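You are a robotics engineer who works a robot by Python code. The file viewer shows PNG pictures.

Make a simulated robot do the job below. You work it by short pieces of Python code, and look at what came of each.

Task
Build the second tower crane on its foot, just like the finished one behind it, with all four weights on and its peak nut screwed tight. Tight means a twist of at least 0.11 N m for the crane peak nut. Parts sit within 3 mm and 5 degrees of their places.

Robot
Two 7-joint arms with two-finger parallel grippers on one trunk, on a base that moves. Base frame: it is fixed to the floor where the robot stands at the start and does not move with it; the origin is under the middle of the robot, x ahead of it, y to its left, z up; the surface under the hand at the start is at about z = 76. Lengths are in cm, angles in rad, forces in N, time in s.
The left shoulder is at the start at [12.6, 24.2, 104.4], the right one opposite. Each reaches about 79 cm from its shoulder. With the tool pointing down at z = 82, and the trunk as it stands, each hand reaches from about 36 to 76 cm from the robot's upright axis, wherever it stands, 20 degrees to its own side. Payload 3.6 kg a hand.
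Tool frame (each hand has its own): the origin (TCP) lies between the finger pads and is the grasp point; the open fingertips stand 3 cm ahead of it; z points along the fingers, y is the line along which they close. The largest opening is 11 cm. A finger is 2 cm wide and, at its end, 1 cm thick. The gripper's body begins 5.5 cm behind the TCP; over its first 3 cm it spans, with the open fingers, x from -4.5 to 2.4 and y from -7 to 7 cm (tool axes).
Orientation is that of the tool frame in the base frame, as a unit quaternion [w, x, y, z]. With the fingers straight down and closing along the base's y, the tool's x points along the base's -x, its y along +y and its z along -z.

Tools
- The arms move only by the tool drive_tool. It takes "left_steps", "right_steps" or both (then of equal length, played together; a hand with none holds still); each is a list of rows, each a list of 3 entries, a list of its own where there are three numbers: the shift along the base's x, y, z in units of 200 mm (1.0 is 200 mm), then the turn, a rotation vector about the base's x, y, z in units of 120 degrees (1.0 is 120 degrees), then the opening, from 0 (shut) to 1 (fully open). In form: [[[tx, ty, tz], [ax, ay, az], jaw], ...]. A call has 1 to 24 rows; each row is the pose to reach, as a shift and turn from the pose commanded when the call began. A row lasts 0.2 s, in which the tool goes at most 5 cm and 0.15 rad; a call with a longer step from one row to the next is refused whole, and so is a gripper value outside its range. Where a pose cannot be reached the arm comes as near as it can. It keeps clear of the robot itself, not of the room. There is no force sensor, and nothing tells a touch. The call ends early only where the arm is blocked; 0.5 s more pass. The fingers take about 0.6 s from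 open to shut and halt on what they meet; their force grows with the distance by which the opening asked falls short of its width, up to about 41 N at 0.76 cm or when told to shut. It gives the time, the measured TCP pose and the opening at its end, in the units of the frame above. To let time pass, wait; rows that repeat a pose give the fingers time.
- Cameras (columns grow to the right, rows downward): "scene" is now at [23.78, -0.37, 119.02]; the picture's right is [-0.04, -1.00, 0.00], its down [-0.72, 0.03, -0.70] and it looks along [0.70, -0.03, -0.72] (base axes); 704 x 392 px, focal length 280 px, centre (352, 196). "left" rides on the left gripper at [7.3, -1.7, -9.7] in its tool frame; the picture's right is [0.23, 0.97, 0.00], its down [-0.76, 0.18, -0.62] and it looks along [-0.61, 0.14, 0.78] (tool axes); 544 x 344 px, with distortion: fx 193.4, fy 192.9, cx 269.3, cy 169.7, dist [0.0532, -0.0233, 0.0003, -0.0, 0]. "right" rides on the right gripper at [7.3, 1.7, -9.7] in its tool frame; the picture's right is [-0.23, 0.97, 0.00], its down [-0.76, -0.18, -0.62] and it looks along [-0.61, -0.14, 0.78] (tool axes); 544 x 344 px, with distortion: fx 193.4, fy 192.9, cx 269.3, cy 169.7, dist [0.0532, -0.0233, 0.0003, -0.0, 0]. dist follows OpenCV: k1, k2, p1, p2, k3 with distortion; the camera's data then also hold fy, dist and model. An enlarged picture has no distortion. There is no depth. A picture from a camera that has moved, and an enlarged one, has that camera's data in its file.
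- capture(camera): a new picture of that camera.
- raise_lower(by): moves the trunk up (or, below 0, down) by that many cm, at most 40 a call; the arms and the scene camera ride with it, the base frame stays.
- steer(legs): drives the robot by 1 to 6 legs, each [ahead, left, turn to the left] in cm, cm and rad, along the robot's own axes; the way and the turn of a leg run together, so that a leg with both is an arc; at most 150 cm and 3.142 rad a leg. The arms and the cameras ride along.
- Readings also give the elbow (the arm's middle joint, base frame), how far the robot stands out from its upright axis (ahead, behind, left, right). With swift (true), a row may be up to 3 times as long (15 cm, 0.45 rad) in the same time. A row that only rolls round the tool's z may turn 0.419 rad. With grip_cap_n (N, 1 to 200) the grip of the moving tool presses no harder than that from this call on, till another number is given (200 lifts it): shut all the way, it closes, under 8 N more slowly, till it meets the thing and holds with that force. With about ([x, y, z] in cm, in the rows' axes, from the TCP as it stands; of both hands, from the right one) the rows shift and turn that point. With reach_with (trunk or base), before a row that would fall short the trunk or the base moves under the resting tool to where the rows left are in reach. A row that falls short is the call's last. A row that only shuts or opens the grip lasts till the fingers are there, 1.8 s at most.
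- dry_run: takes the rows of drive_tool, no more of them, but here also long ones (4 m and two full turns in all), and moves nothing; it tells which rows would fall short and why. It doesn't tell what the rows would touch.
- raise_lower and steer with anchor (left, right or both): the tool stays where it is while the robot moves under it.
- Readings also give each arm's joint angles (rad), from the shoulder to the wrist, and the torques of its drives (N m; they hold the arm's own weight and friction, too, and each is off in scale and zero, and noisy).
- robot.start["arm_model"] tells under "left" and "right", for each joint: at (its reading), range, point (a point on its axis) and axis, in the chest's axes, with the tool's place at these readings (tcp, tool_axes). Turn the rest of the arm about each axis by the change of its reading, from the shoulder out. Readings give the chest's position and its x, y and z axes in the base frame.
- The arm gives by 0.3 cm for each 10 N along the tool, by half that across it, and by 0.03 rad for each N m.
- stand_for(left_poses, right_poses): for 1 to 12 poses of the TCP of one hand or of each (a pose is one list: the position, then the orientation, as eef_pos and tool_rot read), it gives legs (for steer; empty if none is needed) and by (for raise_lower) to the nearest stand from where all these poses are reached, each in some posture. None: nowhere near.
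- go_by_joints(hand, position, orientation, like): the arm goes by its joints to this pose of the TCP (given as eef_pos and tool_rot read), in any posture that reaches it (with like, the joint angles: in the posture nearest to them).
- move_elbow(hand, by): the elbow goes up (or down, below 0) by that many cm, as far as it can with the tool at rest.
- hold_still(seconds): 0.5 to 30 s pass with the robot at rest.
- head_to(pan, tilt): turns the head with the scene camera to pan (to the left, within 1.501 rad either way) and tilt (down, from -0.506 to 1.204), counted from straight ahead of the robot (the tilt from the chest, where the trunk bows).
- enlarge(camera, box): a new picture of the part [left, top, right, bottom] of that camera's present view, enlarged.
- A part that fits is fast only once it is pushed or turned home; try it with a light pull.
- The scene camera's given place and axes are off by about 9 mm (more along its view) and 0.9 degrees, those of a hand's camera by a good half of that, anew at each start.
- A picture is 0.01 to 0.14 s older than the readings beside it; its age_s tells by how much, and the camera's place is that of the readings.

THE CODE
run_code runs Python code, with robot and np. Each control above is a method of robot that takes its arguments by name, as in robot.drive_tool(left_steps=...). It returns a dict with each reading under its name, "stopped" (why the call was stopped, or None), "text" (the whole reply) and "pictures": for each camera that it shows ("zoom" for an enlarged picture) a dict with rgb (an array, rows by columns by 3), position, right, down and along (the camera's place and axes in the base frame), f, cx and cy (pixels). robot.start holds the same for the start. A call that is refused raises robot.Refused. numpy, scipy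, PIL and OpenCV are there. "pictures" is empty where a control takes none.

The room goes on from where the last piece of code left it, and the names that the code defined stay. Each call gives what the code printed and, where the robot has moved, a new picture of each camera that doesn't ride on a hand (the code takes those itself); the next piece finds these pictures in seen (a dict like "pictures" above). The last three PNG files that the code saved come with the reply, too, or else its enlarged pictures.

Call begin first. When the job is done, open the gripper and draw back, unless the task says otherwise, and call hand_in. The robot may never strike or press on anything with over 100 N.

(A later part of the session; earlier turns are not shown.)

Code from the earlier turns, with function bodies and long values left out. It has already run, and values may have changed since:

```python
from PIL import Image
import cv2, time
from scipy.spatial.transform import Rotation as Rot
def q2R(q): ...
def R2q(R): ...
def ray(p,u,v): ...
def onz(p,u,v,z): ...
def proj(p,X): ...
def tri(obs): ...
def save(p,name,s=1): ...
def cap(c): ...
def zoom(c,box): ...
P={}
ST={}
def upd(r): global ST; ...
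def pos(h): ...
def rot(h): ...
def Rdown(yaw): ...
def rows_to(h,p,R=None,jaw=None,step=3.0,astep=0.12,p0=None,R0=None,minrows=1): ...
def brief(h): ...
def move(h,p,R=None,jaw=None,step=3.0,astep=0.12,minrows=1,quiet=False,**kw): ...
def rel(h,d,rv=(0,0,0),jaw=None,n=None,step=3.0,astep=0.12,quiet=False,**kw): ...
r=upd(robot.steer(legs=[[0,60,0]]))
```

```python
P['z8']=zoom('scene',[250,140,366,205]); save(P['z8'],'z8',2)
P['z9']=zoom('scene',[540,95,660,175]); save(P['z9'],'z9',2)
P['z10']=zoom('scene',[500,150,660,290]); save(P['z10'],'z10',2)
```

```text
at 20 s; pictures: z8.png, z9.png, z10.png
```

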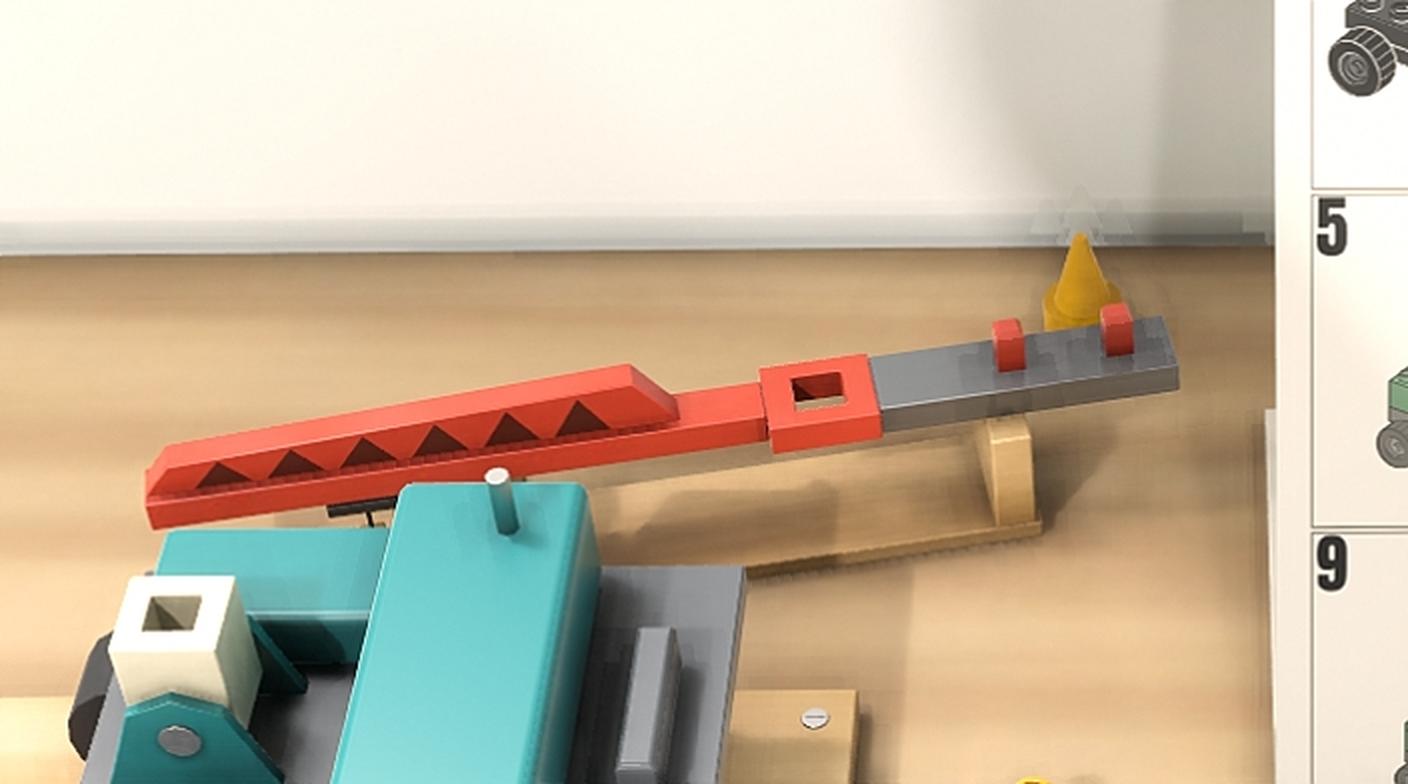

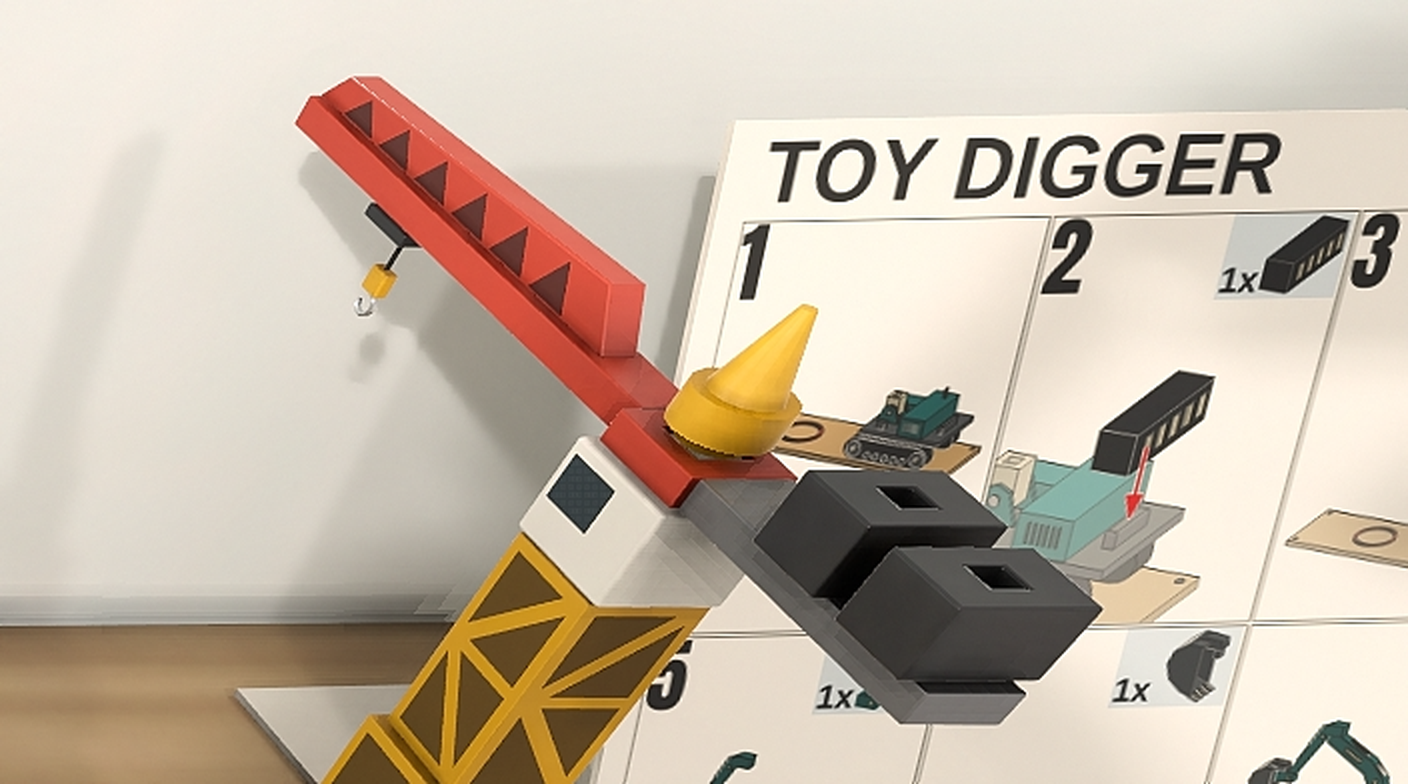

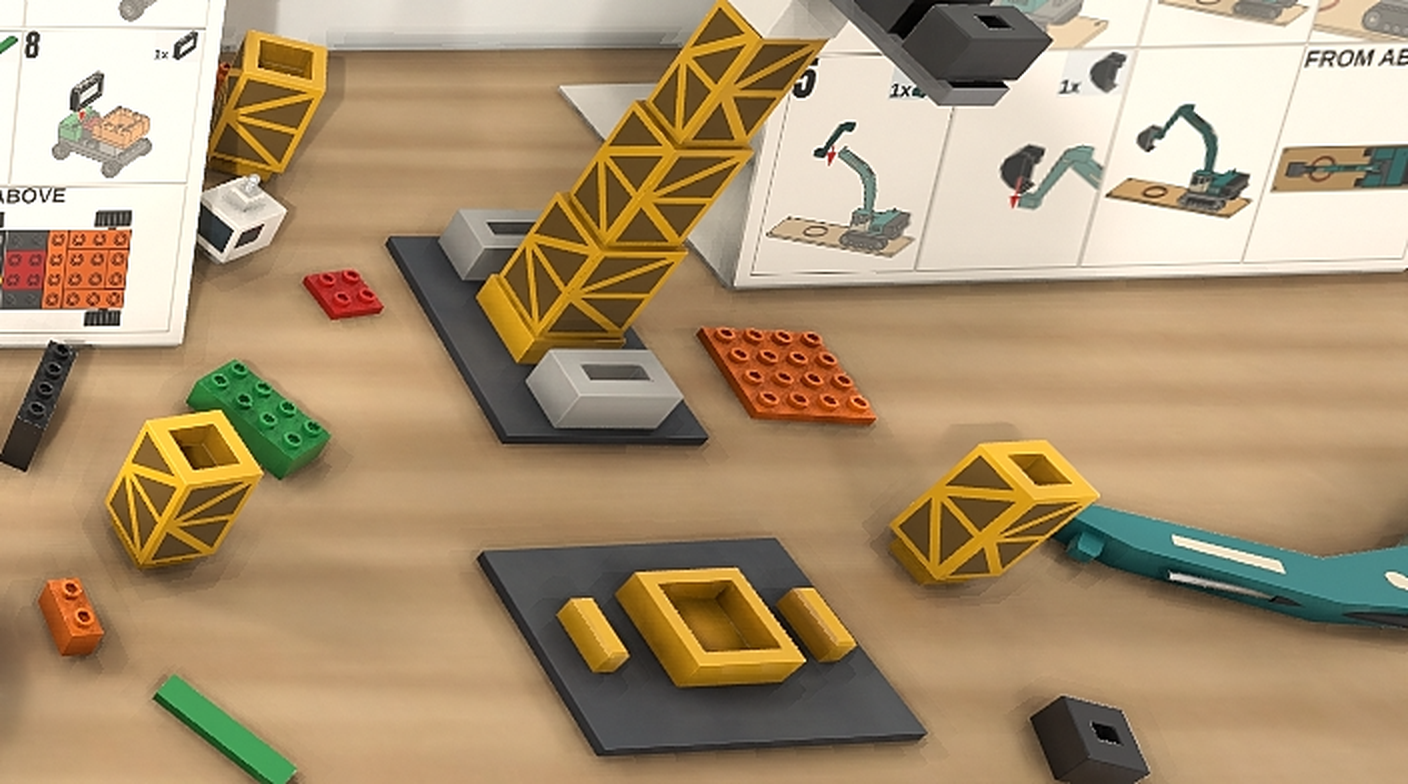

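```python
TH=-0.345
nA=np.array([np.cos(TH),np.sin(TH),0]); nB=np.array([-np.sin(TH),np.cos(TH),0])
def ab(X): X=np.array(X); return np.round([X@nA,X@nB,X[2]],2)
def W(a,b,z): return a*nA+b*nB+np.array([0,0,z])
def T(*obs):
    X,e=tri([(P[n],u/s,v/s) for n,u,v,s in obs]); return X,ab(X),np.round(e,1)
print('peak',T(('z1',375,87,1),('z7',562,130,1.5),('z9',809,306,2)))
print('jibtip top',T(('z1',329,55,1),('z7',555,32,1.5),('z9',368,77,2)))
print('cw rear top L',T(('z1',359,207,1),('z7',536,263,1.5),('z9',960,608,2)))
print('cw rear top R',T(('z1',449,207,1),('z7',600,263,1.5),('z9',1101,608,2)))
print('mast top FL',T(('z1',329,267,1),('z9',590,606,2)))
print('foot FL',T(('z3',107,328,1),('z10',598,748,2)))
print('foot FR',T(('z3',415,312,1),('z10',926,734,2)))
print('foot BL',T(('z3',100,146,1),('z10',480,552,2)))
print('foot BR',T(('z3',360,134,1),('z10',775,538,2)))
print('sock FL',T(('z3',203,240,1),('z10',698,654,2)))
print('sock FR',T(('z3',306,237,1),('z10',805,652,2)))
print('sock BL',T(('z3',193,160,1),('z10',636,571,2)))
print('sock BR',T(('z3',289,157,1),('z10',739,568,2)))
print('jib hole',T(('z4',571,181,1.5),('z8',819,389,2)))
print('nut',ab(onz(P['z8'],1080/2,235/2,80)))
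print('table back',ab(onz(P['z8'],1000/2,246/2,76)))
t0=time.time(); z=zoom('left',[200,100,291,158]); print(time.time()-t0, z['rgb'].shape, z['f'])
```

```text
peak (array([ 68.04289249, -28.69258175, 106.89052214]), array([ 73.74,  -3.99, 106.89]), array([0.5, 0.6, 1.5]))
jibtip top (array([ 85.00625966, -35.13254893, 103.66607943]), array([ 91.88,  -4.31, 103.67]), array([0.9, 0.8, 1.2]))
cw rear top L (array([ 59.16635032, -23.53087382, 105.12841803]), array([ 63.64,  -2.13, 105.13]), array([4.2, 2. , 1. ]))
cw rear top R (array([ 58.13888395, -26.85507946, 105.02251057]), array([ 63.8 ,  -5.61, 105.02]), array([4.7, 2. , 1.7]))
mast top FL (array([ 66.89252137, -26.45007226,  98.87389569]), array([71.9 , -2.27, 98.87]), array([2.4, 2.2]))
foot FL (array([ 46.99751245, -10.60049885,  76.19347843]), array([47.81,  5.92, 76.19]), array([3.8, 1.9]))
foot FR (array([ 42.25916455, -25.17535567,  76.61205344]), array([48.28, -9.4 , 76.61]), array([4.1, 2. ]))
foot BL (array([ 57.2538311 , -13.66517746,  76.40196621]), array([58.5,  6.5, 76.4]), array([3.8, 2.1]))
foot BR (array([ 52.6836448 , -28.48640389,  76.51851649]), array([59.21, -8.99, 76.52]), array([3.3, 1.8]))
sock FL (array([ 48.30033433, -16.22508191,  78.96637553]), array([50.94,  1.07, 78.97]), array([0.5, 0.3]))
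sock FR (array([ 46.7416432 , -21.27062254,  78.76217267]), array([51.18, -4.21, 78.76]), array([1.1, 0.5]))
sock BL (array([ 52.90014733, -17.65810229,  78.76829693]), array([55.75,  1.27, 78.77]), array([3. , 1.6]))
sock BR (array([ 51.38315154, -22.80663752,  78.55446732]), array([56.07, -4.09, 78.55]), array([3.2, 1.7]))
jib hole (array([107.03854019,  38.07883705,  79.90831048]), array([87.85, 72.04, 79.91]), array([2.1, 2.4]))
nut [94.66 64.67 80.  ]
table back [99.16 67.53 76.  ]
1.4396021366119385 (346, 544, 3) 1157.4
at 20 s; pictures: 034_zoom.png
```

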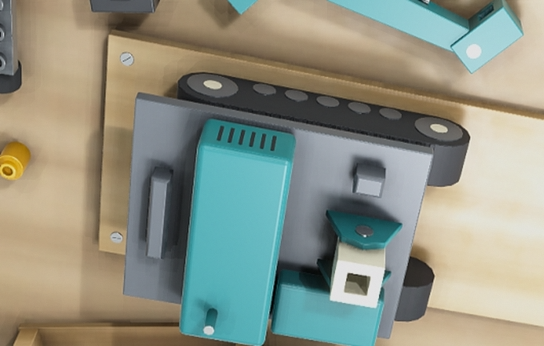

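```python
for n,a_,b_ in [('TL',(710,231),(152,115)),('TR',(993,229),(295,114)),('BL',(710,425),(169,212)),('BR',(971,421),(300,211))]:
    print(n,T(('s4',*a_,2),('s3',*b_,1))[1:])
print('card2 TL',T(('z9',735,120,2),('z7',727,52,1.5))[1:])
print('card2 BL',T(('z10',737,288,2),('z7',713,443,1.5))[1:])
print('exhaust',ab(onz(P['z8'],498/2,476/2,86)))
AM=robot.start['arm_model']
def chest(st=None):
    st=st or ST
    C=np.array(st['chest axes'],float).T
    u,_,vt=np.linalg.svd(C); return np.array(st['chest position'],float),u@vt
def fk(h,q,ch=None):
    m=AM[h]; R=np.eye(3); t=np.zeros(3); pts=[];axs=[]
    for i in range(7):
        p=np.array(m['point'][i]); a=np.array(m['axis'][i]); a=a/np.linalg.norm(a)
        pts.append(R@p+t); axs.append(R@a)
        Ri=Rot.from_rotvec(a*(q[i]-m['at'][i])).as_matrix()
        t=t+R@(p-Ri@p); R=R@Ri
    tcp=R@np.array(m['tcp'])+t; Rt=R@np.array(m['tool_axes']).T
    c,C=ch or chest()
    return C@tcp+c, C@Rt, np.array(pts)@C.T+c, np.array(axs)@C.T
for h in ['left','right']:
    p_,R_,pts,_=fk(h,ST[h+'_joint angles']); print(h,p_,pos(h),np.round(Rot.from_matrix(R_@rot(h).T).as_rotvec(),4),pts[3],ST[h+'_elbow'])
def ik(h,p,R,q0,ch=None,it=80):
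    q=np.array(q0,float); rg=np.array(AM[h]['range']); mid=rg.mean(1)
    for _ in range(it):
        p_,R_,pts,axs=fk(h,q,ch)
        e=np.r_[(np.array(p)-p_)/30,Rot.from_matrix(R@R_.T).as_rotvec()]
        if np.linalg.norm(e)<2e-4: break
        J=np.vstack([np.cross(axs,p_-pts).T/30,axs.T])
        dq=J.T@np.linalg.solve(J@J.T+1e-3*np.eye(6),e)
        dq*=min(1,0.4/np.abs(dq).max())
        q=np.clip(q+dq,rg[:,0]+0.02,rg[:,1]-0.02)
    return q,np.linalg.norm(e)
def ikall(h,p,R,n=40,ch=None):
    rg=np.array(AM[h]['range']); out=[]; rs=np.random.RandomState(0)
    for i in range(n):
        q,e=ik(h,p,R,rs.uniform(rg[:,0],rg[:,1]),ch)
        if e<1e-3:
            out.append((float(np.minimum(q-rg[:,0],rg[:,1]-q).min()),q,fk(h,q,ch)[2][3]))
    return sorted(out,key=lambda x:-x[0])
r=upd(robot.raise_lower(by=-10)); print(r['text'])
for h,b in [('left',78),('right',50)]:
    print(h)
    for m,q,e in ikall(h,W(52,b,100),Rdown(TH))[:10]: print(round(m,2),np.round(q,2),ab(e))
```

```text
TL (array([ 87.91,  59.05, 101.83]), array([0.2, 0.2]))
TR (array([ 88.65,  16.94, 101.68]), array([0.3, 0.3]))
BL (array([72.36, 59.02, 76.09]), array([0.2, 0.2]))
BR (array([72.86, 16.81, 76.19]), array([0.2, 0.2]))
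card2 TL (array([ 92.36, -17.  , 101.9 ]), array([0.3, 0.2]))
card2 BL (array([ 76.95, -17.37,  76.41]), array([1.6, 1.7]))
exhaust [77.25 78.86 86.  ]
left [ 72.43929732  62.65574926 130.46275027] [ 72.42  62.66 130.4 ] [-0.0012  0.0002 -0.0008] [ 58.22757279  87.42703923 145.00680774] [58.11, 87.69, 144.66]
right [ 37.75742835  22.12986854 143.5053692 ] [ 37.97  22.13 143.52] [0.001  0.0016 0.0022] [ 13.74382826   7.74907019 148.82717049] [13.57, 7.94, 148.68]
time_s: 22.3
left_eef_pos: [72.51, 62.79, 120.39]
left_tool_rot: [-0.001, 0.171, 0.985, 0.0]
left_finger_gap: 11.0
left_joint angles: [2.456, 0.738, -1.97, 1.667, 2.796, -2.037, 1.525]
left_joint torques: [11.99, -3.78, 6.66, -3.09, -0.12, 0.1, -0.05]
left_elbow: [59.48, 88.31, 135.76]
right_eef_pos: [37.76, 22.44, 133.63]
right_tool_rot: [0.101, 0.176, 0.979, -0.017]
right_finger_gap: 11.0
right_joint angles: [2.962, 1.004, -1.775, 2.016, -1.735, 2.505, -3.011]
right_joint torques: [5.49, -7.06, 3.87, -4.92, -0.08, -0.33, 0.05]
right_elbow: [16.51, 5.98, 137.36]
trunk travel left (down, up): [-31.0, 45.3]
robot x, y, heading: [20.07, 56.45, -0.347]
stands out: [52.2, 30.0, 50.7, 55.8]
chest position: [25.2, 54.98, 119.8]
chest axes: [[0.9315, -0.3366, -0.1381], [0.3399, 0.9405, 0.0], [0.1299, -0.0469, 0.9904]]
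head pan, tilt: [0.0, 0.799]
left
0.62 [ 1.45  0.6  -1.21  1.63  2.16 -2.24  1.77] [ 33.72  99.74 113.44]
0.39 [ 2.06  0.55 -2.1   1.63 -1.69  1.46 -2.61] [ 33.73  98.63 127.86]
0.37 [ 1.3   0.54 -1.    1.63  2.2  -2.49  1.91] [ 33.47  98.29 109.92]
0.23 [ 2.21  0.46 -2.33  1.63 -1.45  1.26 -2.61] [ 33.44  96.29 131.6 ]
0.16 [ 1.22  0.49 -0.87  1.63  2.28 -2.7   2.04] [ 33.26  96.99 107.78]
0.09 [ 1.2   0.47 -0.83  1.63  2.31 -2.78  2.09] [ 33.19  96.58 107.23]
0.05 [ 1.47  0.61 -1.24  1.63 -2.54  2.21 -2.95] [ 33.74  99.87 113.91]
0.04 [ 1.19  0.46 -0.81  1.63  2.34 -2.82  2.13] [ 33.16  96.36 106.94]
0.04 [ 1.45  0.6  -1.22  1.63 -2.57  2.23 -2.96] [ 33.72  99.78 113.57]
0.04 [ 1.19  0.46 -0.81  1.63  2.34 -2.83  2.13] [ 33.15  96.33 106.9 ]
right
0.65 [ 1.49  0.4  -1.27  1.54  2.14 -2.22  1.87] [ 36.2   26.3  113.84]
0.48 [ 1.98  0.38 -1.97  1.54 -1.75  1.53 -2.52] [ 36.16  26.9  126.35]
0.48 [ 1.4   0.37 -1.13  1.54  2.15 -2.38  1.95] [ 35.91  27.15 111.46]
0.44 [ 1.37  0.36 -1.1   1.54  2.16 -2.42  1.97] [ 35.82  27.41 110.88]
0.2 [ 2.22  0.22 -2.37  1.54 -1.27  1.18 -2.54] [ 34.89  31.28 132.97]
0.17 [ 1.49  0.41 -1.28  1.54 -2.56  2.2  -2.84] [ 36.22  26.25 114.03]
0.15 [ 1.48  0.4  -1.26  1.54 -2.58  2.22 -2.85] [ 36.19  26.33 113.72]
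0.14 [ 1.47  0.4  -1.25  1.54 -2.6   2.24 -2.87] [ 36.16  26.42 113.43]
0.11 [ 1.45  0.39 -1.22  1.54 -2.64  2.27 -2.89] [ 36.11  26.57 112.97]
0.1 [ 1.24  0.28 -0.9   1.54  2.26 -2.76  2.18] [ 35.14  29.5  107.46]
at 22 s; pictures: scene
```

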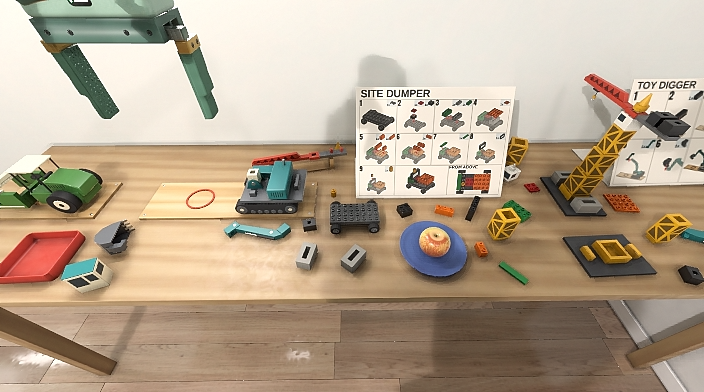

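```python
def Rt(yaw=0,ta=0,tb=0):
    # tool down, yaw relative to the table; ta: fingers lean toward +a; tb: fingers lean toward +b
    return Rot.from_rotvec(-nB*ta).as_matrix()@Rot.from_rotvec(nA*tb).as_matrix()@Rdown(TH+yaw)
def zoomat(c,X,k=3.0,p=None):
    p=p or cap(c); u,v=proj(p,X)[0]; H,Wd=p['rgb'].shape[:2]
    w,h=Wd/k,H/k
    u=np.clip(u,w/2,Wd-w/2); v=np.clip(v,h/2,H-h/2)
    return zoom(c,[round(u-w/2),round(v-h/2),round(u+w/2),round(v+h/2)])
def short(r):
    return [l for l in r['text'].split('\n') if 'reach' in l or 'short' in l or 'block' in l or 'carried' in l or 'touch' in l]
CAL={'left':[],'right':[]}
X0=W(58,63,77)
poses=[(0,0,0,22),(0,0,0,17),(0.45,0,0,17),(0.9,0,0,18),(0.4,0.3,0,18),(0,0.35,0,18),(-0.4,0.3,0,18),(-0.8,0,0,18),(-0.4,0,0,17),(-0.3,0,-0.35,18),(0,-0.2,-0.2,18),(0,-0.25,0.1,18),(0.2,0,0.25,18),(0,0,0,26)]
for y,ta,tb,d in poses:
    R=Rt(y,ta,tb); r=move('left',X0-d*R[:,2],R,quiet=True)
    if short(r): print(y,ta,tb,short(r))
    upd(robot.hold_still(seconds=0.5))
    p=cap('left'); z=zoomat('left',X0,2.5,p)
    CAL['left'].append(dict(p=p,z=z,pos=pos('left'),R=rot('left'),q=ST['left_joint angles']))
    print(np.round(pos('left')-(X0-d*R[:,2]),2),np.round(Rot.from_matrix(rot('left')@R.T).as_rotvec(),3),ST['left_joint angles'])
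def sheet(ims,name,cols=3,s=1.0):
    h=max(i.shape[0] for i in ims);w=max(i.shape[1] for i in ims)
    rows=(len(ims)+cols-1)//cols; S=np.zeros((rows*h,cols*w,3),np.uint8)
    for k,i in enumerate(ims): S[(k//cols)*h:(k//cols)*h+i.shape[0],(k%cols)*w:(k%cols)*w+i.shape[1]]=i
    im=Image.fromarray(S)
    if s!=1: im=im.resize((int(im.width*s),int(im.height*s)),Image.LANCZOS)
    im.save(name+'.png')
sheet([c['z']['rgb'] for c in CAL['left']],'cal',4,0.6)
```

```text
[ 0.11 -0.05  0.13] [0.001 0.004 0.001] [1.852, 0.063, -1.908, 1.012, 2.367, -1.648, 1.391]
[-0.05  0.09  0.09] [-0.    -0.002 -0.001] [1.759, 0.058, -1.923, 1.007, 2.26, -1.552, 1.365]
[-0.02 -0.09 -0.01] [ 0.002 -0.002 -0.001] [1.791, 0.031, -2.011, 0.986, 2.327, -1.499, 1.773]
[-0.02 -0.   -0.16] [-0.001  0.004 -0.   ] [1.838, 0.035, -2.046, 1.009, 2.381, -1.485, 2.211]
[ 0.02  0.01 -0.01] [-0.003  0.    -0.001] [1.957, 0.178, -2.112, 1.616, 1.812, -1.201, 2.21]
[-0.01 -0.08 -0.09] [-0.    -0.003 -0.002] [1.946, 0.187, -2.107, 1.688, 1.703, -1.22, 1.925]
[-0.   -0.08  0.08] [0.004 0.006 0.001] [1.915, 0.195, -2.053, 1.613, 1.798, -1.272, 1.426]
[ 0.12  0.23 -0.06] [-0.006 -0.006 -0.001] [1.759, 0.08, -1.874, 1.031, 2.239, -1.592, 0.593]
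[-0.16 -0.18 -0.1 ] [0.001 0.004 0.004] [1.775, 0.045, -1.962, 0.995, 2.295, -1.529, 0.949]
[0.07 0.16 0.15] [-0.002 -0.007  0.002] [1.703, 0.421, -1.817, 1.255, 2.255, -1.272, 0.789]
[-0.11  0.05  0.05] [-0.002  0.004 -0.002] [1.634, -0.077, -1.836, 0.335, 2.641, -1.845, 0.979]
0 -0.25 0.1 ['left hand out of reach, approached as far as the arm can: row 1 (row 1: the arm is stretched; short by 1.6 cm and 0.087 rad)']
[ 0.8   5.05 -0.17] [-0.282  0.055  0.064] [1.606, -0.168, -1.78, 0.154, 2.611, -1.918, 0.942]
[-0.02  0.09  0.19] [ 0.     0.002 -0.006] [1.688, -0.312, -1.963, 0.499, 2.328, -1.88, 1.6]
[ 0.11 -0.05 -0.08] [-0.002 -0.002  0.003] [1.864, 0.084, -1.78, 1.021, 2.361, -1.792, 1.477]
at 49 s; pictures: scene, cal.png
```

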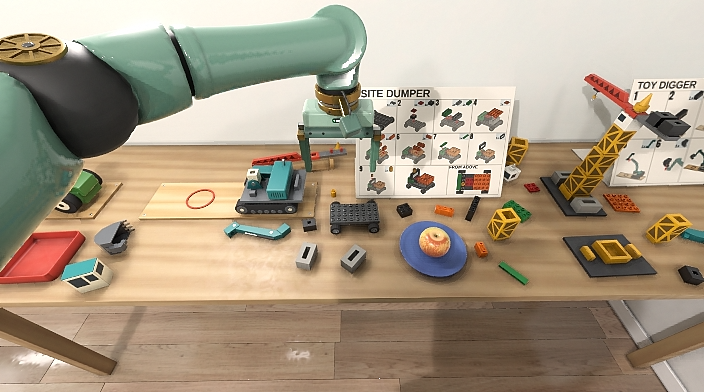

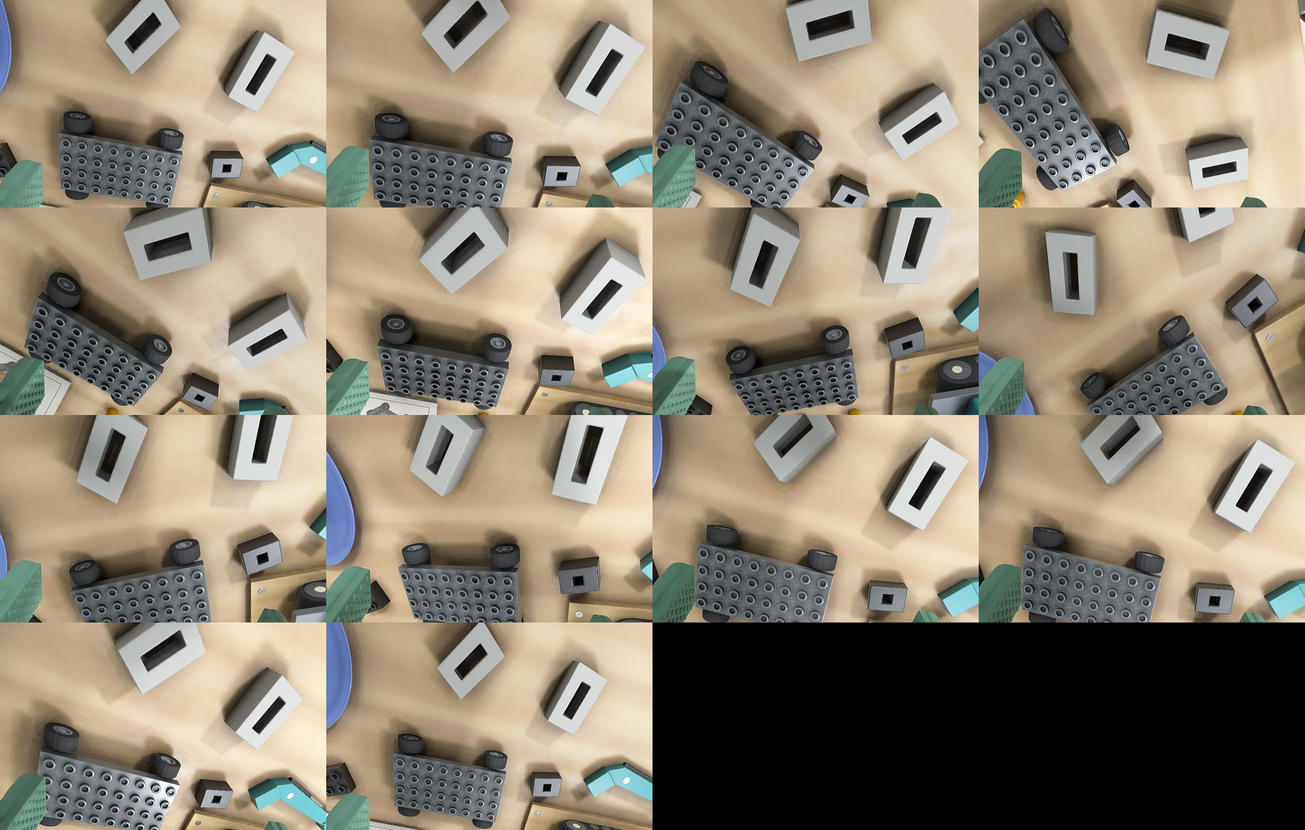

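```python
def ortho(p,a0,b0,z,sa,sb,res=40,grid=1.0):
    H,Wd=int(sa*res),int(sb*res)
    A=a0+sa/2-(np.arange(H)+0.5)/res; B=b0+sb/2-(np.arange(Wd)+0.5)/res
    AA,BB=np.meshgrid(A,B,indexing='ij')
    X=AA.reshape(-1,1)*nA+BB.reshape(-1,1)*nB+np.array([0,0,z])
    uv=(proj(p,X)-0.5).astype(np.float32).reshape(H,Wd,2)
    im=cv2.remap(p['rgb'],uv[...,0],uv[...,1],cv2.INTER_CUBIC)
    if grid:
        for a in np.arange(np.ceil((a0-sa/2)/grid)*grid,a0+sa/2,grid):
            y=int((a0+sa/2-a)*res); cv2.line(im,(0,y),(6,y),(255,0,0),1); cv2.putText(im,'%g'%a,(8,y+4),0,0.35,(255,0,0),1)
            for b in np.arange(np.ceil((b0-sb/2)/grid)*grid,b0+sb/2,grid):
                cv2.circle(im,(int((b0+sb/2-b)*res),y),1,(255,0,0),-1)
        for b in np.arange(np.ceil((b0-sb/2)/grid)*grid,b0+sb/2,grid):
            x=int((b0+sb/2-b)*res); cv2.putText(im,'%g'%b,(x-8,12),0,0.35,(255,0,0),1)
    return im
sheet([ortho(CAL['left'][i]['z'],55,65,79,18,20,32) for i in [0,3,6,13]],'o',2)
```

```text
at 49 s; pictures: o.png
```

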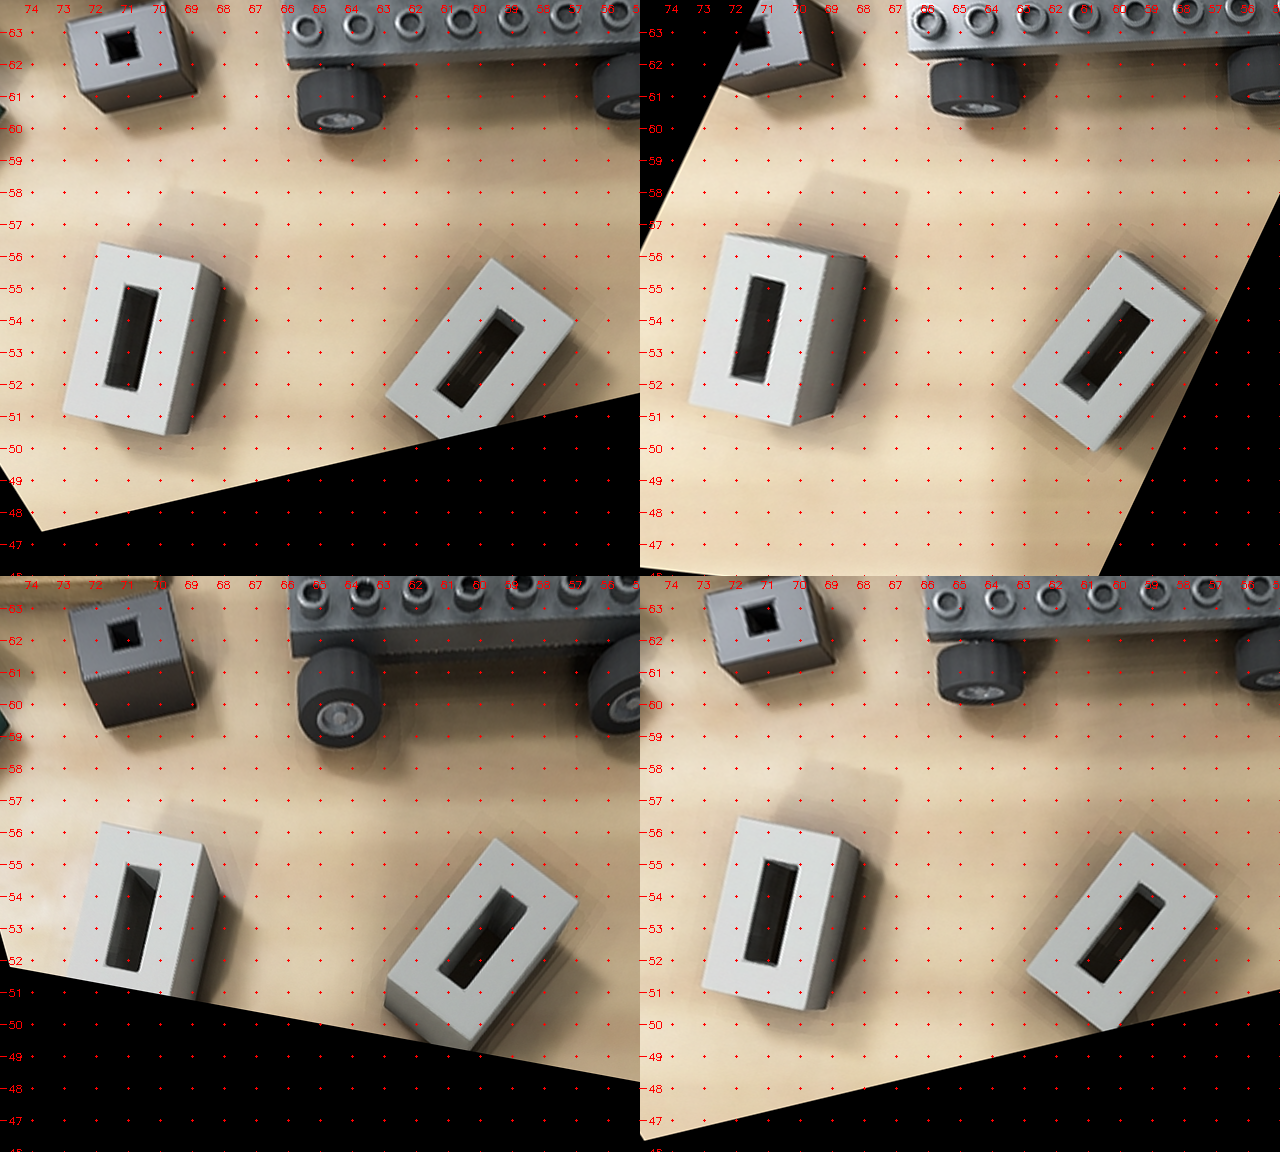

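```python
from scipy.optimize import least_squares
from scipy.ndimage import map_coordinates, gaussian_filter
def rect(a,b,z,yaw,la,lb):
    # rectangle in table coords; la along the direction yaw (from +a toward +b)
    c,s=np.cos(yaw),np.sin(yaw); u=c*nA+s*nB; v=-s*nA+c*nB; C=W(a,b,z)
    k=[C+u*la/2+v*lb/2,C-u*la/2+v*lb/2,C-u*la/2-v*lb/2,C+u*la/2-v*lb/2]
    return np.array([[k[i],k[(i+1)%4]] for i in range(4)])
def grad(p):
    if '_g' not in p:
        im=np.sqrt(p['rgb'].astype(np.float32)+8)*16
        p['_g']=(np.stack([gaussian_filter(im[...,c],0.9,order=(0,1)) for c in range(3)]),np.stack([gaussian_filter(im[...,c],0.9,order=(1,0)) for c in range(3)]))
    return p['_g']
def gmag(p,uv,n):
    gx,gy=grad(p); co=[uv[...,1]-0.5,uv[...,0]-0.5]
    return np.sqrt(sum((map_coordinates(gx[c],co,order=1)*n[...,0]+map_coordinates(gy[c],co,order=1)*n[...,1])**2 for c in range(3)))
def samples(p,segs,sp=3,m=0.12):
    UV=[];N=[];I=[]
    for i,s in enumerate(segs):
        e=proj(p,s); L=np.linalg.norm(e[1]-e[0]); k=int(np.clip(L/sp,3,30))
        t=np.linspace(m,1-m,k)[:,None]; d=(e[1]-e[0])/L
        UV.append(proj(p,s[0]+t*(s[1]-s[0]))); N.append(np.tile([-d[1],d[0]],(k,1))); I+= [i]*k
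    return np.vstack(UV),np.vstack(N),np.array(I)
def edges(p,segs,coarse=0,w=2.5,thr=2.0):
    uv,n,I=samples(p,segs); H,Wd=p['rgb'].shape[:2]
    if coarse:
        g=np.arange(-coarse,coarse+0.1,1.0); S=np.stack(np.meshgrid(g,g),-1).reshape(-1,1,2)
        sc=np.sqrt(gmag(p,uv[None]+S,n[None])).sum(1); uv=uv+S[np.argmax(sc)]
    t=np.arange(-w,w+0.01,0.25)
    G=gmag(p,uv[:,None]+t[None,:,None]*n[:,None],n[:,None])
    k=G.argmax(1); gm=G.max(1)
    wt=np.clip(G-0.7*gm[:,None],0,None)*(np.abs(t[None]-t[k][:,None])<1.6); tt=(wt*t).sum(1)/(wt.sum(1)+1e-9)
    q=uv+tt[:,None]*n
    ok=(k>0)&(k<len(t)-1)&(gm>thr)&(q[:,0]>4)&(q[:,0]<Wd-4)&(q[:,1]>4)&(q[:,1]<H-4)
    return q[ok],I[ok]
def eres(p,segs,q,I):
    e=proj(p,segs.reshape(-1,3)).reshape(-1,2,2); d=e[:,1]-e[:,0]; d/=np.linalg.norm(d,axis=1)[:,None]
    return (q[:,0]-e[I,0,0])*(-d[I,1])+(q[:,1]-e[I,0,1])*d[I,0]
def corr(p,c):
    C=np.stack([p['right'],p['down'],p['along']],1); u,_,vt=np.linalg.svd(C); C=u@vt
    o=dict(p); o['position']=np.array(p['position'])+C@c[:3]; C2=C@Rot.from_rotvec(c[3:6]).as_matrix()
    o['right'],o['down'],o['along']=C2.T
    return o
def draw(p,segs,s=2,col=(255,0,255),im=None):
    if im is None: im=cv2.resize(p['rgb'],None,fx=s,fy=s,interpolation=cv2.INTER_CUBIC)
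    for sg in segs:
        e=(proj(p,sg)*s-0.5)*16
        if np.abs(e).max()<1e6: cv2.line(im,tuple(int(x) for x in e[0]),tuple(int(x) for x in e[1]),col,1,cv2.LINE_AA,4)
    return im
def calmodel(x):
    g1=x[0:3];g2=x[3:6];z=x[6];d=x[7:11];k=x[11:15];kd=x[15:18]
    return [np.concatenate([rect(g1[0],g1[1],z,g1[2],d[0],d[1]),rect(g1[0],g1[1],z,g1[2],d[2],d[3])]),
            np.concatenate([rect(g2[0],g2[1],z,g2[2],d[0],d[1]),rect(g2[0],g2[1],z,g2[2],d[2],d[3])]),
            np.concatenate([rect(k[0],k[1],k[2],k[3],kd[0],kd[1]),rect(k[0],k[1],k[2],k[3],kd[2],kd[2])])]
xm=np.array([53.45,70.9,-0.22, 52.85,60.0,-0.66, 79, 5.45,3.2,3.2,1.05, 62.5,71.2,78.6,0.2, 2.4,3.3,0.9])
def calib(views,xm,c,fixm=False):
    for z in views: grad(z)
    for it,co in enumerate([14,4,0]):
        M=calmodel(xm); obs=[(z,j,*edges(corr(z,c),M[j],co,3 if co else 2)) for z in views for j in range(3)]
        obs=[o for o in obs if len(o[2])>12]
        def f(y):
            M=calmodel(xm if fixm else y[6:]); return np.concatenate([eres(corr(z,y[:6]),M[j],q,I) for z,j,q,I in obs])
        s=least_squares(f,np.r_[c,[] if fixm else xm],loss='soft_l1',f_scale=0.7,x_scale='jac'); c=s.x[:6]
        if not fixm: xm=s.x[6:]
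        print(len(s.fun),np.median(np.abs(s.fun)).round(3),np.round(c,4)); 
    print(np.round(xm,3))
    M=calmodel(xm)
    print([np.round(np.median(np.abs(np.concatenate([eres(corr(z,c),M[j],q,I) for z,j,q,I in obs if z is v]))),2) for v in views])
    return xm,c
CC={}
xm,CC['left']=calib([c['z'] for c in CAL['left']],xm,np.zeros(6))
sheet([draw(corr(CAL['left'][i]['z'],CC['left']),np.concatenate(calmodel(xm)),1.25) for i in [0,3,7,9]],'o',2)
```

```text
5240 0.707 [-0.0506 -0.2649 -1.0061 -0.0119  0.0222 -0.0074]
5327 0.709 [-0.0696 -0.2664 -1.0185 -0.0121  0.0237 -0.0091]
4872 0.61 [-0.1129 -0.2796 -1.0433 -0.0125  0.0262 -0.0104]
[52.764 71.526 -0.186 52.369 60.228 -0.634 78.833  5.666  3.421  3.35
  1.108 62.489 72.289 78.242  0.246  2.344  3.329  0.95 ]
[np.float64(0.74), np.float64(0.81), np.float64(0.24), np.float64(0.83), np.float64(0.62), np.float64(0.77), np.float64(0.58), np.float64(0.56), np.float64(0.25), np.float64(0.65), np.float64(0.52), np.float64(1.51), np.float64(0.97), np.float64(0.14)]
at 49 s; pictures: o.png
```

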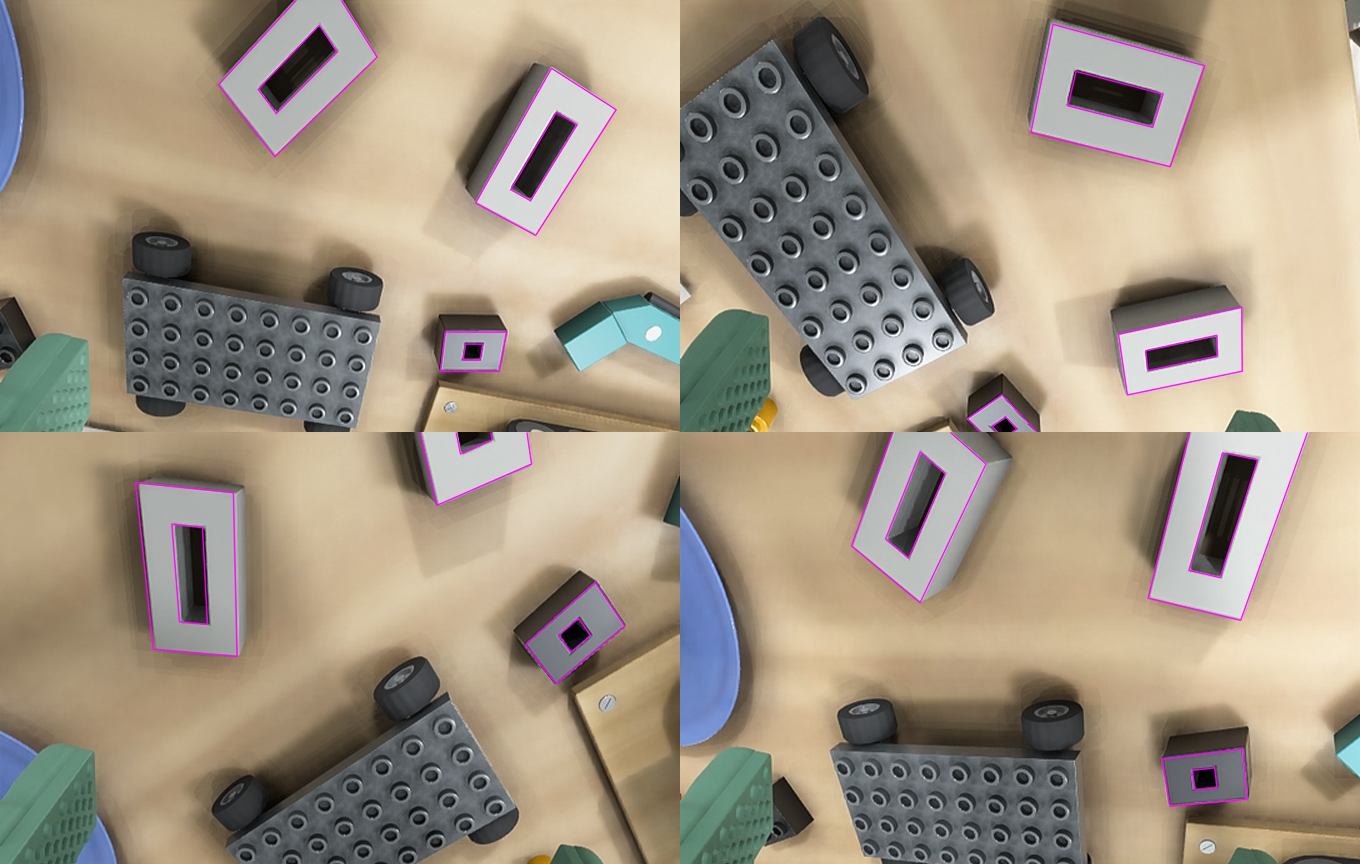

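```python
def jig(p,d,tcp):
    o=dict(p); Rj=Rot.from_rotvec(d[3:6]).as_matrix()
    o['position']=tcp+Rj@(np.array(p['position'])-tcp)+d[:3]
    for k in('right','down','along'): o[k]=Rj@np.array(p[k])
    return o
from scipy.sparse import lil_matrix
def calib2(cal,xm,c,sp=0.04,sr=0.0015,free_f=False):
    views=[v['z'] for v in cal]; n=len(views); D=np.zeros((n,6)); fs=0
    def cam(i,c,d,fs):
        o=corr(jig(views[i],d,cal[i]['pos']),c); o['f']=o['f']*(1+fs); return o
    for co in [6,0]:
        M=calmodel(xm); obs=[(i,j,*edges(cam(i,c,D[i],fs),M[j],co,2.5 if co else 2)) for i in range(n) for j in range(3)]
        obs=[o for o in obs if len(o[2])>12]
        def f(y):
            M=calmodel(y[7:25]); D=y[25:].reshape(n,6); cs=[cam(i,y[:6],D[i],y[6]) for i in range(n)]
            r=np.concatenate([eres(cs[i],M[j],q,I) for i,j,q,I in obs]); r=np.sign(r)*np.sqrt(2*(np.sqrt(1+(r/0.4)**2)-1))*0.4
            return np.r_[r/0.8,(D/([sp]*3+[sr]*3)).ravel(),y[:3]/0.4,y[3:6]/0.007,y[6]/(0.02 if free_f else 1e-4)]
        s=least_squares(f,np.r_[c,fs,xm,D.ravel()],x_scale='jac',method='lm'); c=s.x[:6]; fs=s.x[6]; xm=s.x[7:25]; D=s.x[25:].reshape(n,6)
    cov=np.linalg.inv(s.jac.T@s.jac); 
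    print('c',np.round(c,4),'sd',np.round(np.sqrt(np.diag(cov))[:7],4),'f',round(fs,4),'px',np.median(np.abs(s.fun[:-n*6-7]*0.8)).round(3))
    print(np.round(xm,3)); print('D rms',np.round(D.std(0),4))
    return xm,c,D
np.set_printoptions(suppress=True,linewidth=170)
xm,c1,D=calib2(CAL['left'],xm,np.zeros(6)+CC['left']); print(np.round(D,3))
_=calib2(CAL['left'],xm,c1,free_f=True)
for v in CAL['left']:
    p=v['p'];z=v['z']; print(np.round(v['R'].T@(p['position']-v['pos']),2),np.round(z['position']-p['position'],2),np.round(v['R'].T@p['along'],4),np.round(v['R'].T@p['right'],4),z['f'],z['cx'],z['cy'])
```

```text
c [ 0.158  -0.1203 -0.4742 -0.003   0.0086  0.0054] sd [0.0468 0.0746 0.1333 0.0012 0.0022 0.0022 0.0001] f -0.0 px 0.157
[53.145 71.497 -0.213 52.493 60.395 -0.658 78.882  5.57   3.37   3.289  1.087 62.69  72.01  78.268  0.222  2.289  3.259  0.927]
D rms [0.0468 0.0276 0.0383 0.0011 0.0009 0.0009]
[[ 0.048 -0.016  0.04   0.001 -0.002 -0.   ]
 [ 0.011  0.023 -0.009  0.001 -0.    -0.002]
 [ 0.06   0.012 -0.041 -0.001 -0.001 -0.   ]
 [-0.001  0.017 -0.06  -0.    -0.001  0.001]
 [-0.025 -0.057  0.028 -0.002 -0.002  0.001]
 [-0.082  0.022 -0.003  0.002 -0.    -0.001]
 [ 0.055  0.042 -0.039  0.001  0.     0.001]
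 [-0.026 -0.012  0.069  0.001 -0.    -0.001]
 [ 0.016  0.007  0.015  0.001 -0.001  0.001]
 [ 0.037 -0.02   0.04  -0.001  0.001  0.   ]
 [-0.007  0.027 -0.008  0.001 -0.     0.001]
 [-0.104  0.001 -0.03   0.     0.002  0.   ]
 [-0.013 -0.051  0.042 -0.002  0.001 -0.   ]
 [ 0.03   0.005 -0.042  0.    -0.001  0.   ]]
c [ 0.1618 -0.1305 -0.453  -0.004   0.0085  0.0053] sd [0.0467 0.0748 0.1339 0.0013 0.0022 0.0022 0.0018] f -0.0032 px 0.154
[53.137 71.506 -0.213 52.486 60.388 -0.658 78.881  5.576  3.374  3.292  1.088 62.697 72.027 78.264  0.222  2.296  3.269  0.93 ]
D rms [0.0468 0.028  0.0392 0.0011 0.0009 0.0009]
[ 7.42 -1.82 -9.68] [0. 0. 0.] [-0.6071  0.1407  0.782 ] [ 0.225   0.9743 -0.0006] 489.7 270.2 398.9
[ 7.34 -1.9  -9.73] [0. 0. 0.] [-0.6088  0.142   0.7805] [0.2278 0.9737 0.0005] 489.7 270.2 375.7
[ 7.42 -1.79 -9.69] [0. 0. 0.] [-0.6062  0.1422  0.7824] [ 0.2266  0.974  -0.0014] 489.7 270.2 373.3
[ 7.35 -1.75 -9.83] [0. 0. 0.] [-0.6074  0.1398  0.782 ] [0.2255 0.9742 0.001 ] 491.8 271.3 380.3
[ 7.22 -1.64 -9.78] [0. 0. 0.] [-0.6044  0.1408  0.7842] [ 0.2247  0.9744 -0.0018] 489.7 272.5 381.9
[ 7.17 -1.69 -9.77] [0. 0. 0.] [-0.6057  0.1426  0.7828] [0.2302 0.9731 0.0009] 489.7 270.2 384.4
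[ 7.39 -1.76 -9.76] [0. 0. 0.] [-0.6094  0.1423  0.78  ] [ 0.2254  0.9743 -0.0017] 489.7 270.2 380.7
[ 7.27 -1.82 -9.64] [0. 0. 0.] [-0.6061  0.1421  0.7826] [ 0.2276  0.9737 -0.0004] 489.7 275.2 381.9
[ 7.33 -1.64 -9.79] [0. 0. 0.] [-0.6083  0.1396  0.7813] [0.2261 0.9741 0.002 ] 489.4 267.7 374.4
[ 7.34 -1.85 -9.68] [0. 0. 0.] [-0.6068  0.1435  0.7818] [ 0.2266  0.9739 -0.0027] 489.7 272.5 384.4
[ 7.24 -1.84 -9.66] [0. 0. 0.] [-0.6066  0.1409  0.7824] [ 0.2243  0.9745 -0.0016] 489.7 270.2 378.1
[ 7.26 -1.66 -9.83] [0. 0. 0.] [-0.6074  0.1402  0.7819] [0.2259 0.9742 0.0009] 489.7 270.2 380.7
[ 7.24 -1.73 -9.55] [0. 0. 0.] [-0.6072  0.1448  0.7813] [ 0.2292  0.9734 -0.0023] 489.7 275.2 383.0
[ 7.38 -1.81 -9.84] [0. 0. 0.] [-0.606   0.1435  0.7825] [ 0.2287  0.9734 -0.0014] 489.9 270.1 417.7
at 49 s; pictures: none, as the robot has not moved
```

```python
CC['left']=c1
MOUNT={}
def mount(h):
    ps=np.mean([v['R'].T@(v['p']['position']-v['pos']) for v in CAL[h]],0)
    C=np.mean([v['R'].T@np.stack([v['p']['right'],v['p']['down'],v['p']['along']],1) for v in CAL[h]],0)
    u,_,vt=np.linalg.svd(C); MOUNT[h]=(ps,u@vt)
mount('left'); print(MOUNT['left'])
def toolcam(h,p):
    # the picture's camera in the tool frame, corrected
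    o=dict(p); o['position']=MOUNT[h][0]; o['right'],o['down'],o['along']=MOUNT[h][1].T
    return corr(o,CC[h])
def toolpose(h,p):
    C=np.stack([p['right'],p['down'],p['along']],1); R=C@MOUNT[h][1].T
    return np.array(p['position'])-R@MOUNT[h][0],R
def fingers(gap,z0=0,z1=3,x=1.0):
    S=[]
    for s in(1,-1):
        y=s*gap/2
        S+=[[[x,y,z0],[x,y,z1]],[[-x,y,z0],[-x,y,z1]],[[-x,y,z1],[x,y,z1]]]
    return np.array(S,float)
ims=[]; FI={}
for j in [0.45,0.2,0.0]:
    r=rel('left',[0,0,0],jaw=j,n=2); r=robot.capture(camera='left')
    print({k:r[k] for k in r if k.startswith('left_e') or k=='left_finger_gap'}, toolpose('left',r['pictures']['left'])[0])
    z=zoom('left',[200,95,340,184]); FI[j]=(z,ST['left_finger_gap'])
    ims.append(z['rgb']); ims.append(draw(toolcam('left',z),fingers(ST['left_finger_gap']),1))
sheet(ims,'o',2,1.25)
```

```text
(array([ 7.31295413, -1.76547086, -9.7309038 ]), array([[ 0.22670726, -0.76171694, -0.60695232],
       [ 0.97396276,  0.17691372,  0.14176772],
       [-0.00060868, -0.62328873,  0.78199155]]))
left pos [ 76.    39.59 102.92] z [ 0.002 -0.002 -1.   ] y [ 0.335  0.942 -0.002] gap 4.98 t 49.6 stop None
{} [ 75.91323266  39.59129621 103.01894525]
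left pos [ 76.03  39.69 102.89] z [-0.    -0.002 -1.   ] y [ 0.335  0.942 -0.002] gap 2.15 t 50.4 stop None
{} [ 75.96954699  39.6640729  102.8661409 ]
left pos [ 75.98  39.7  102.94] z [-0.    -0.002 -1.   ] y [ 0.335  0.942 -0.002] gap 0.0 t 51.2 stop None
{} [ 75.92579161  39.67778066 102.91252839]
at 51 s; pictures: scene, o.png
```

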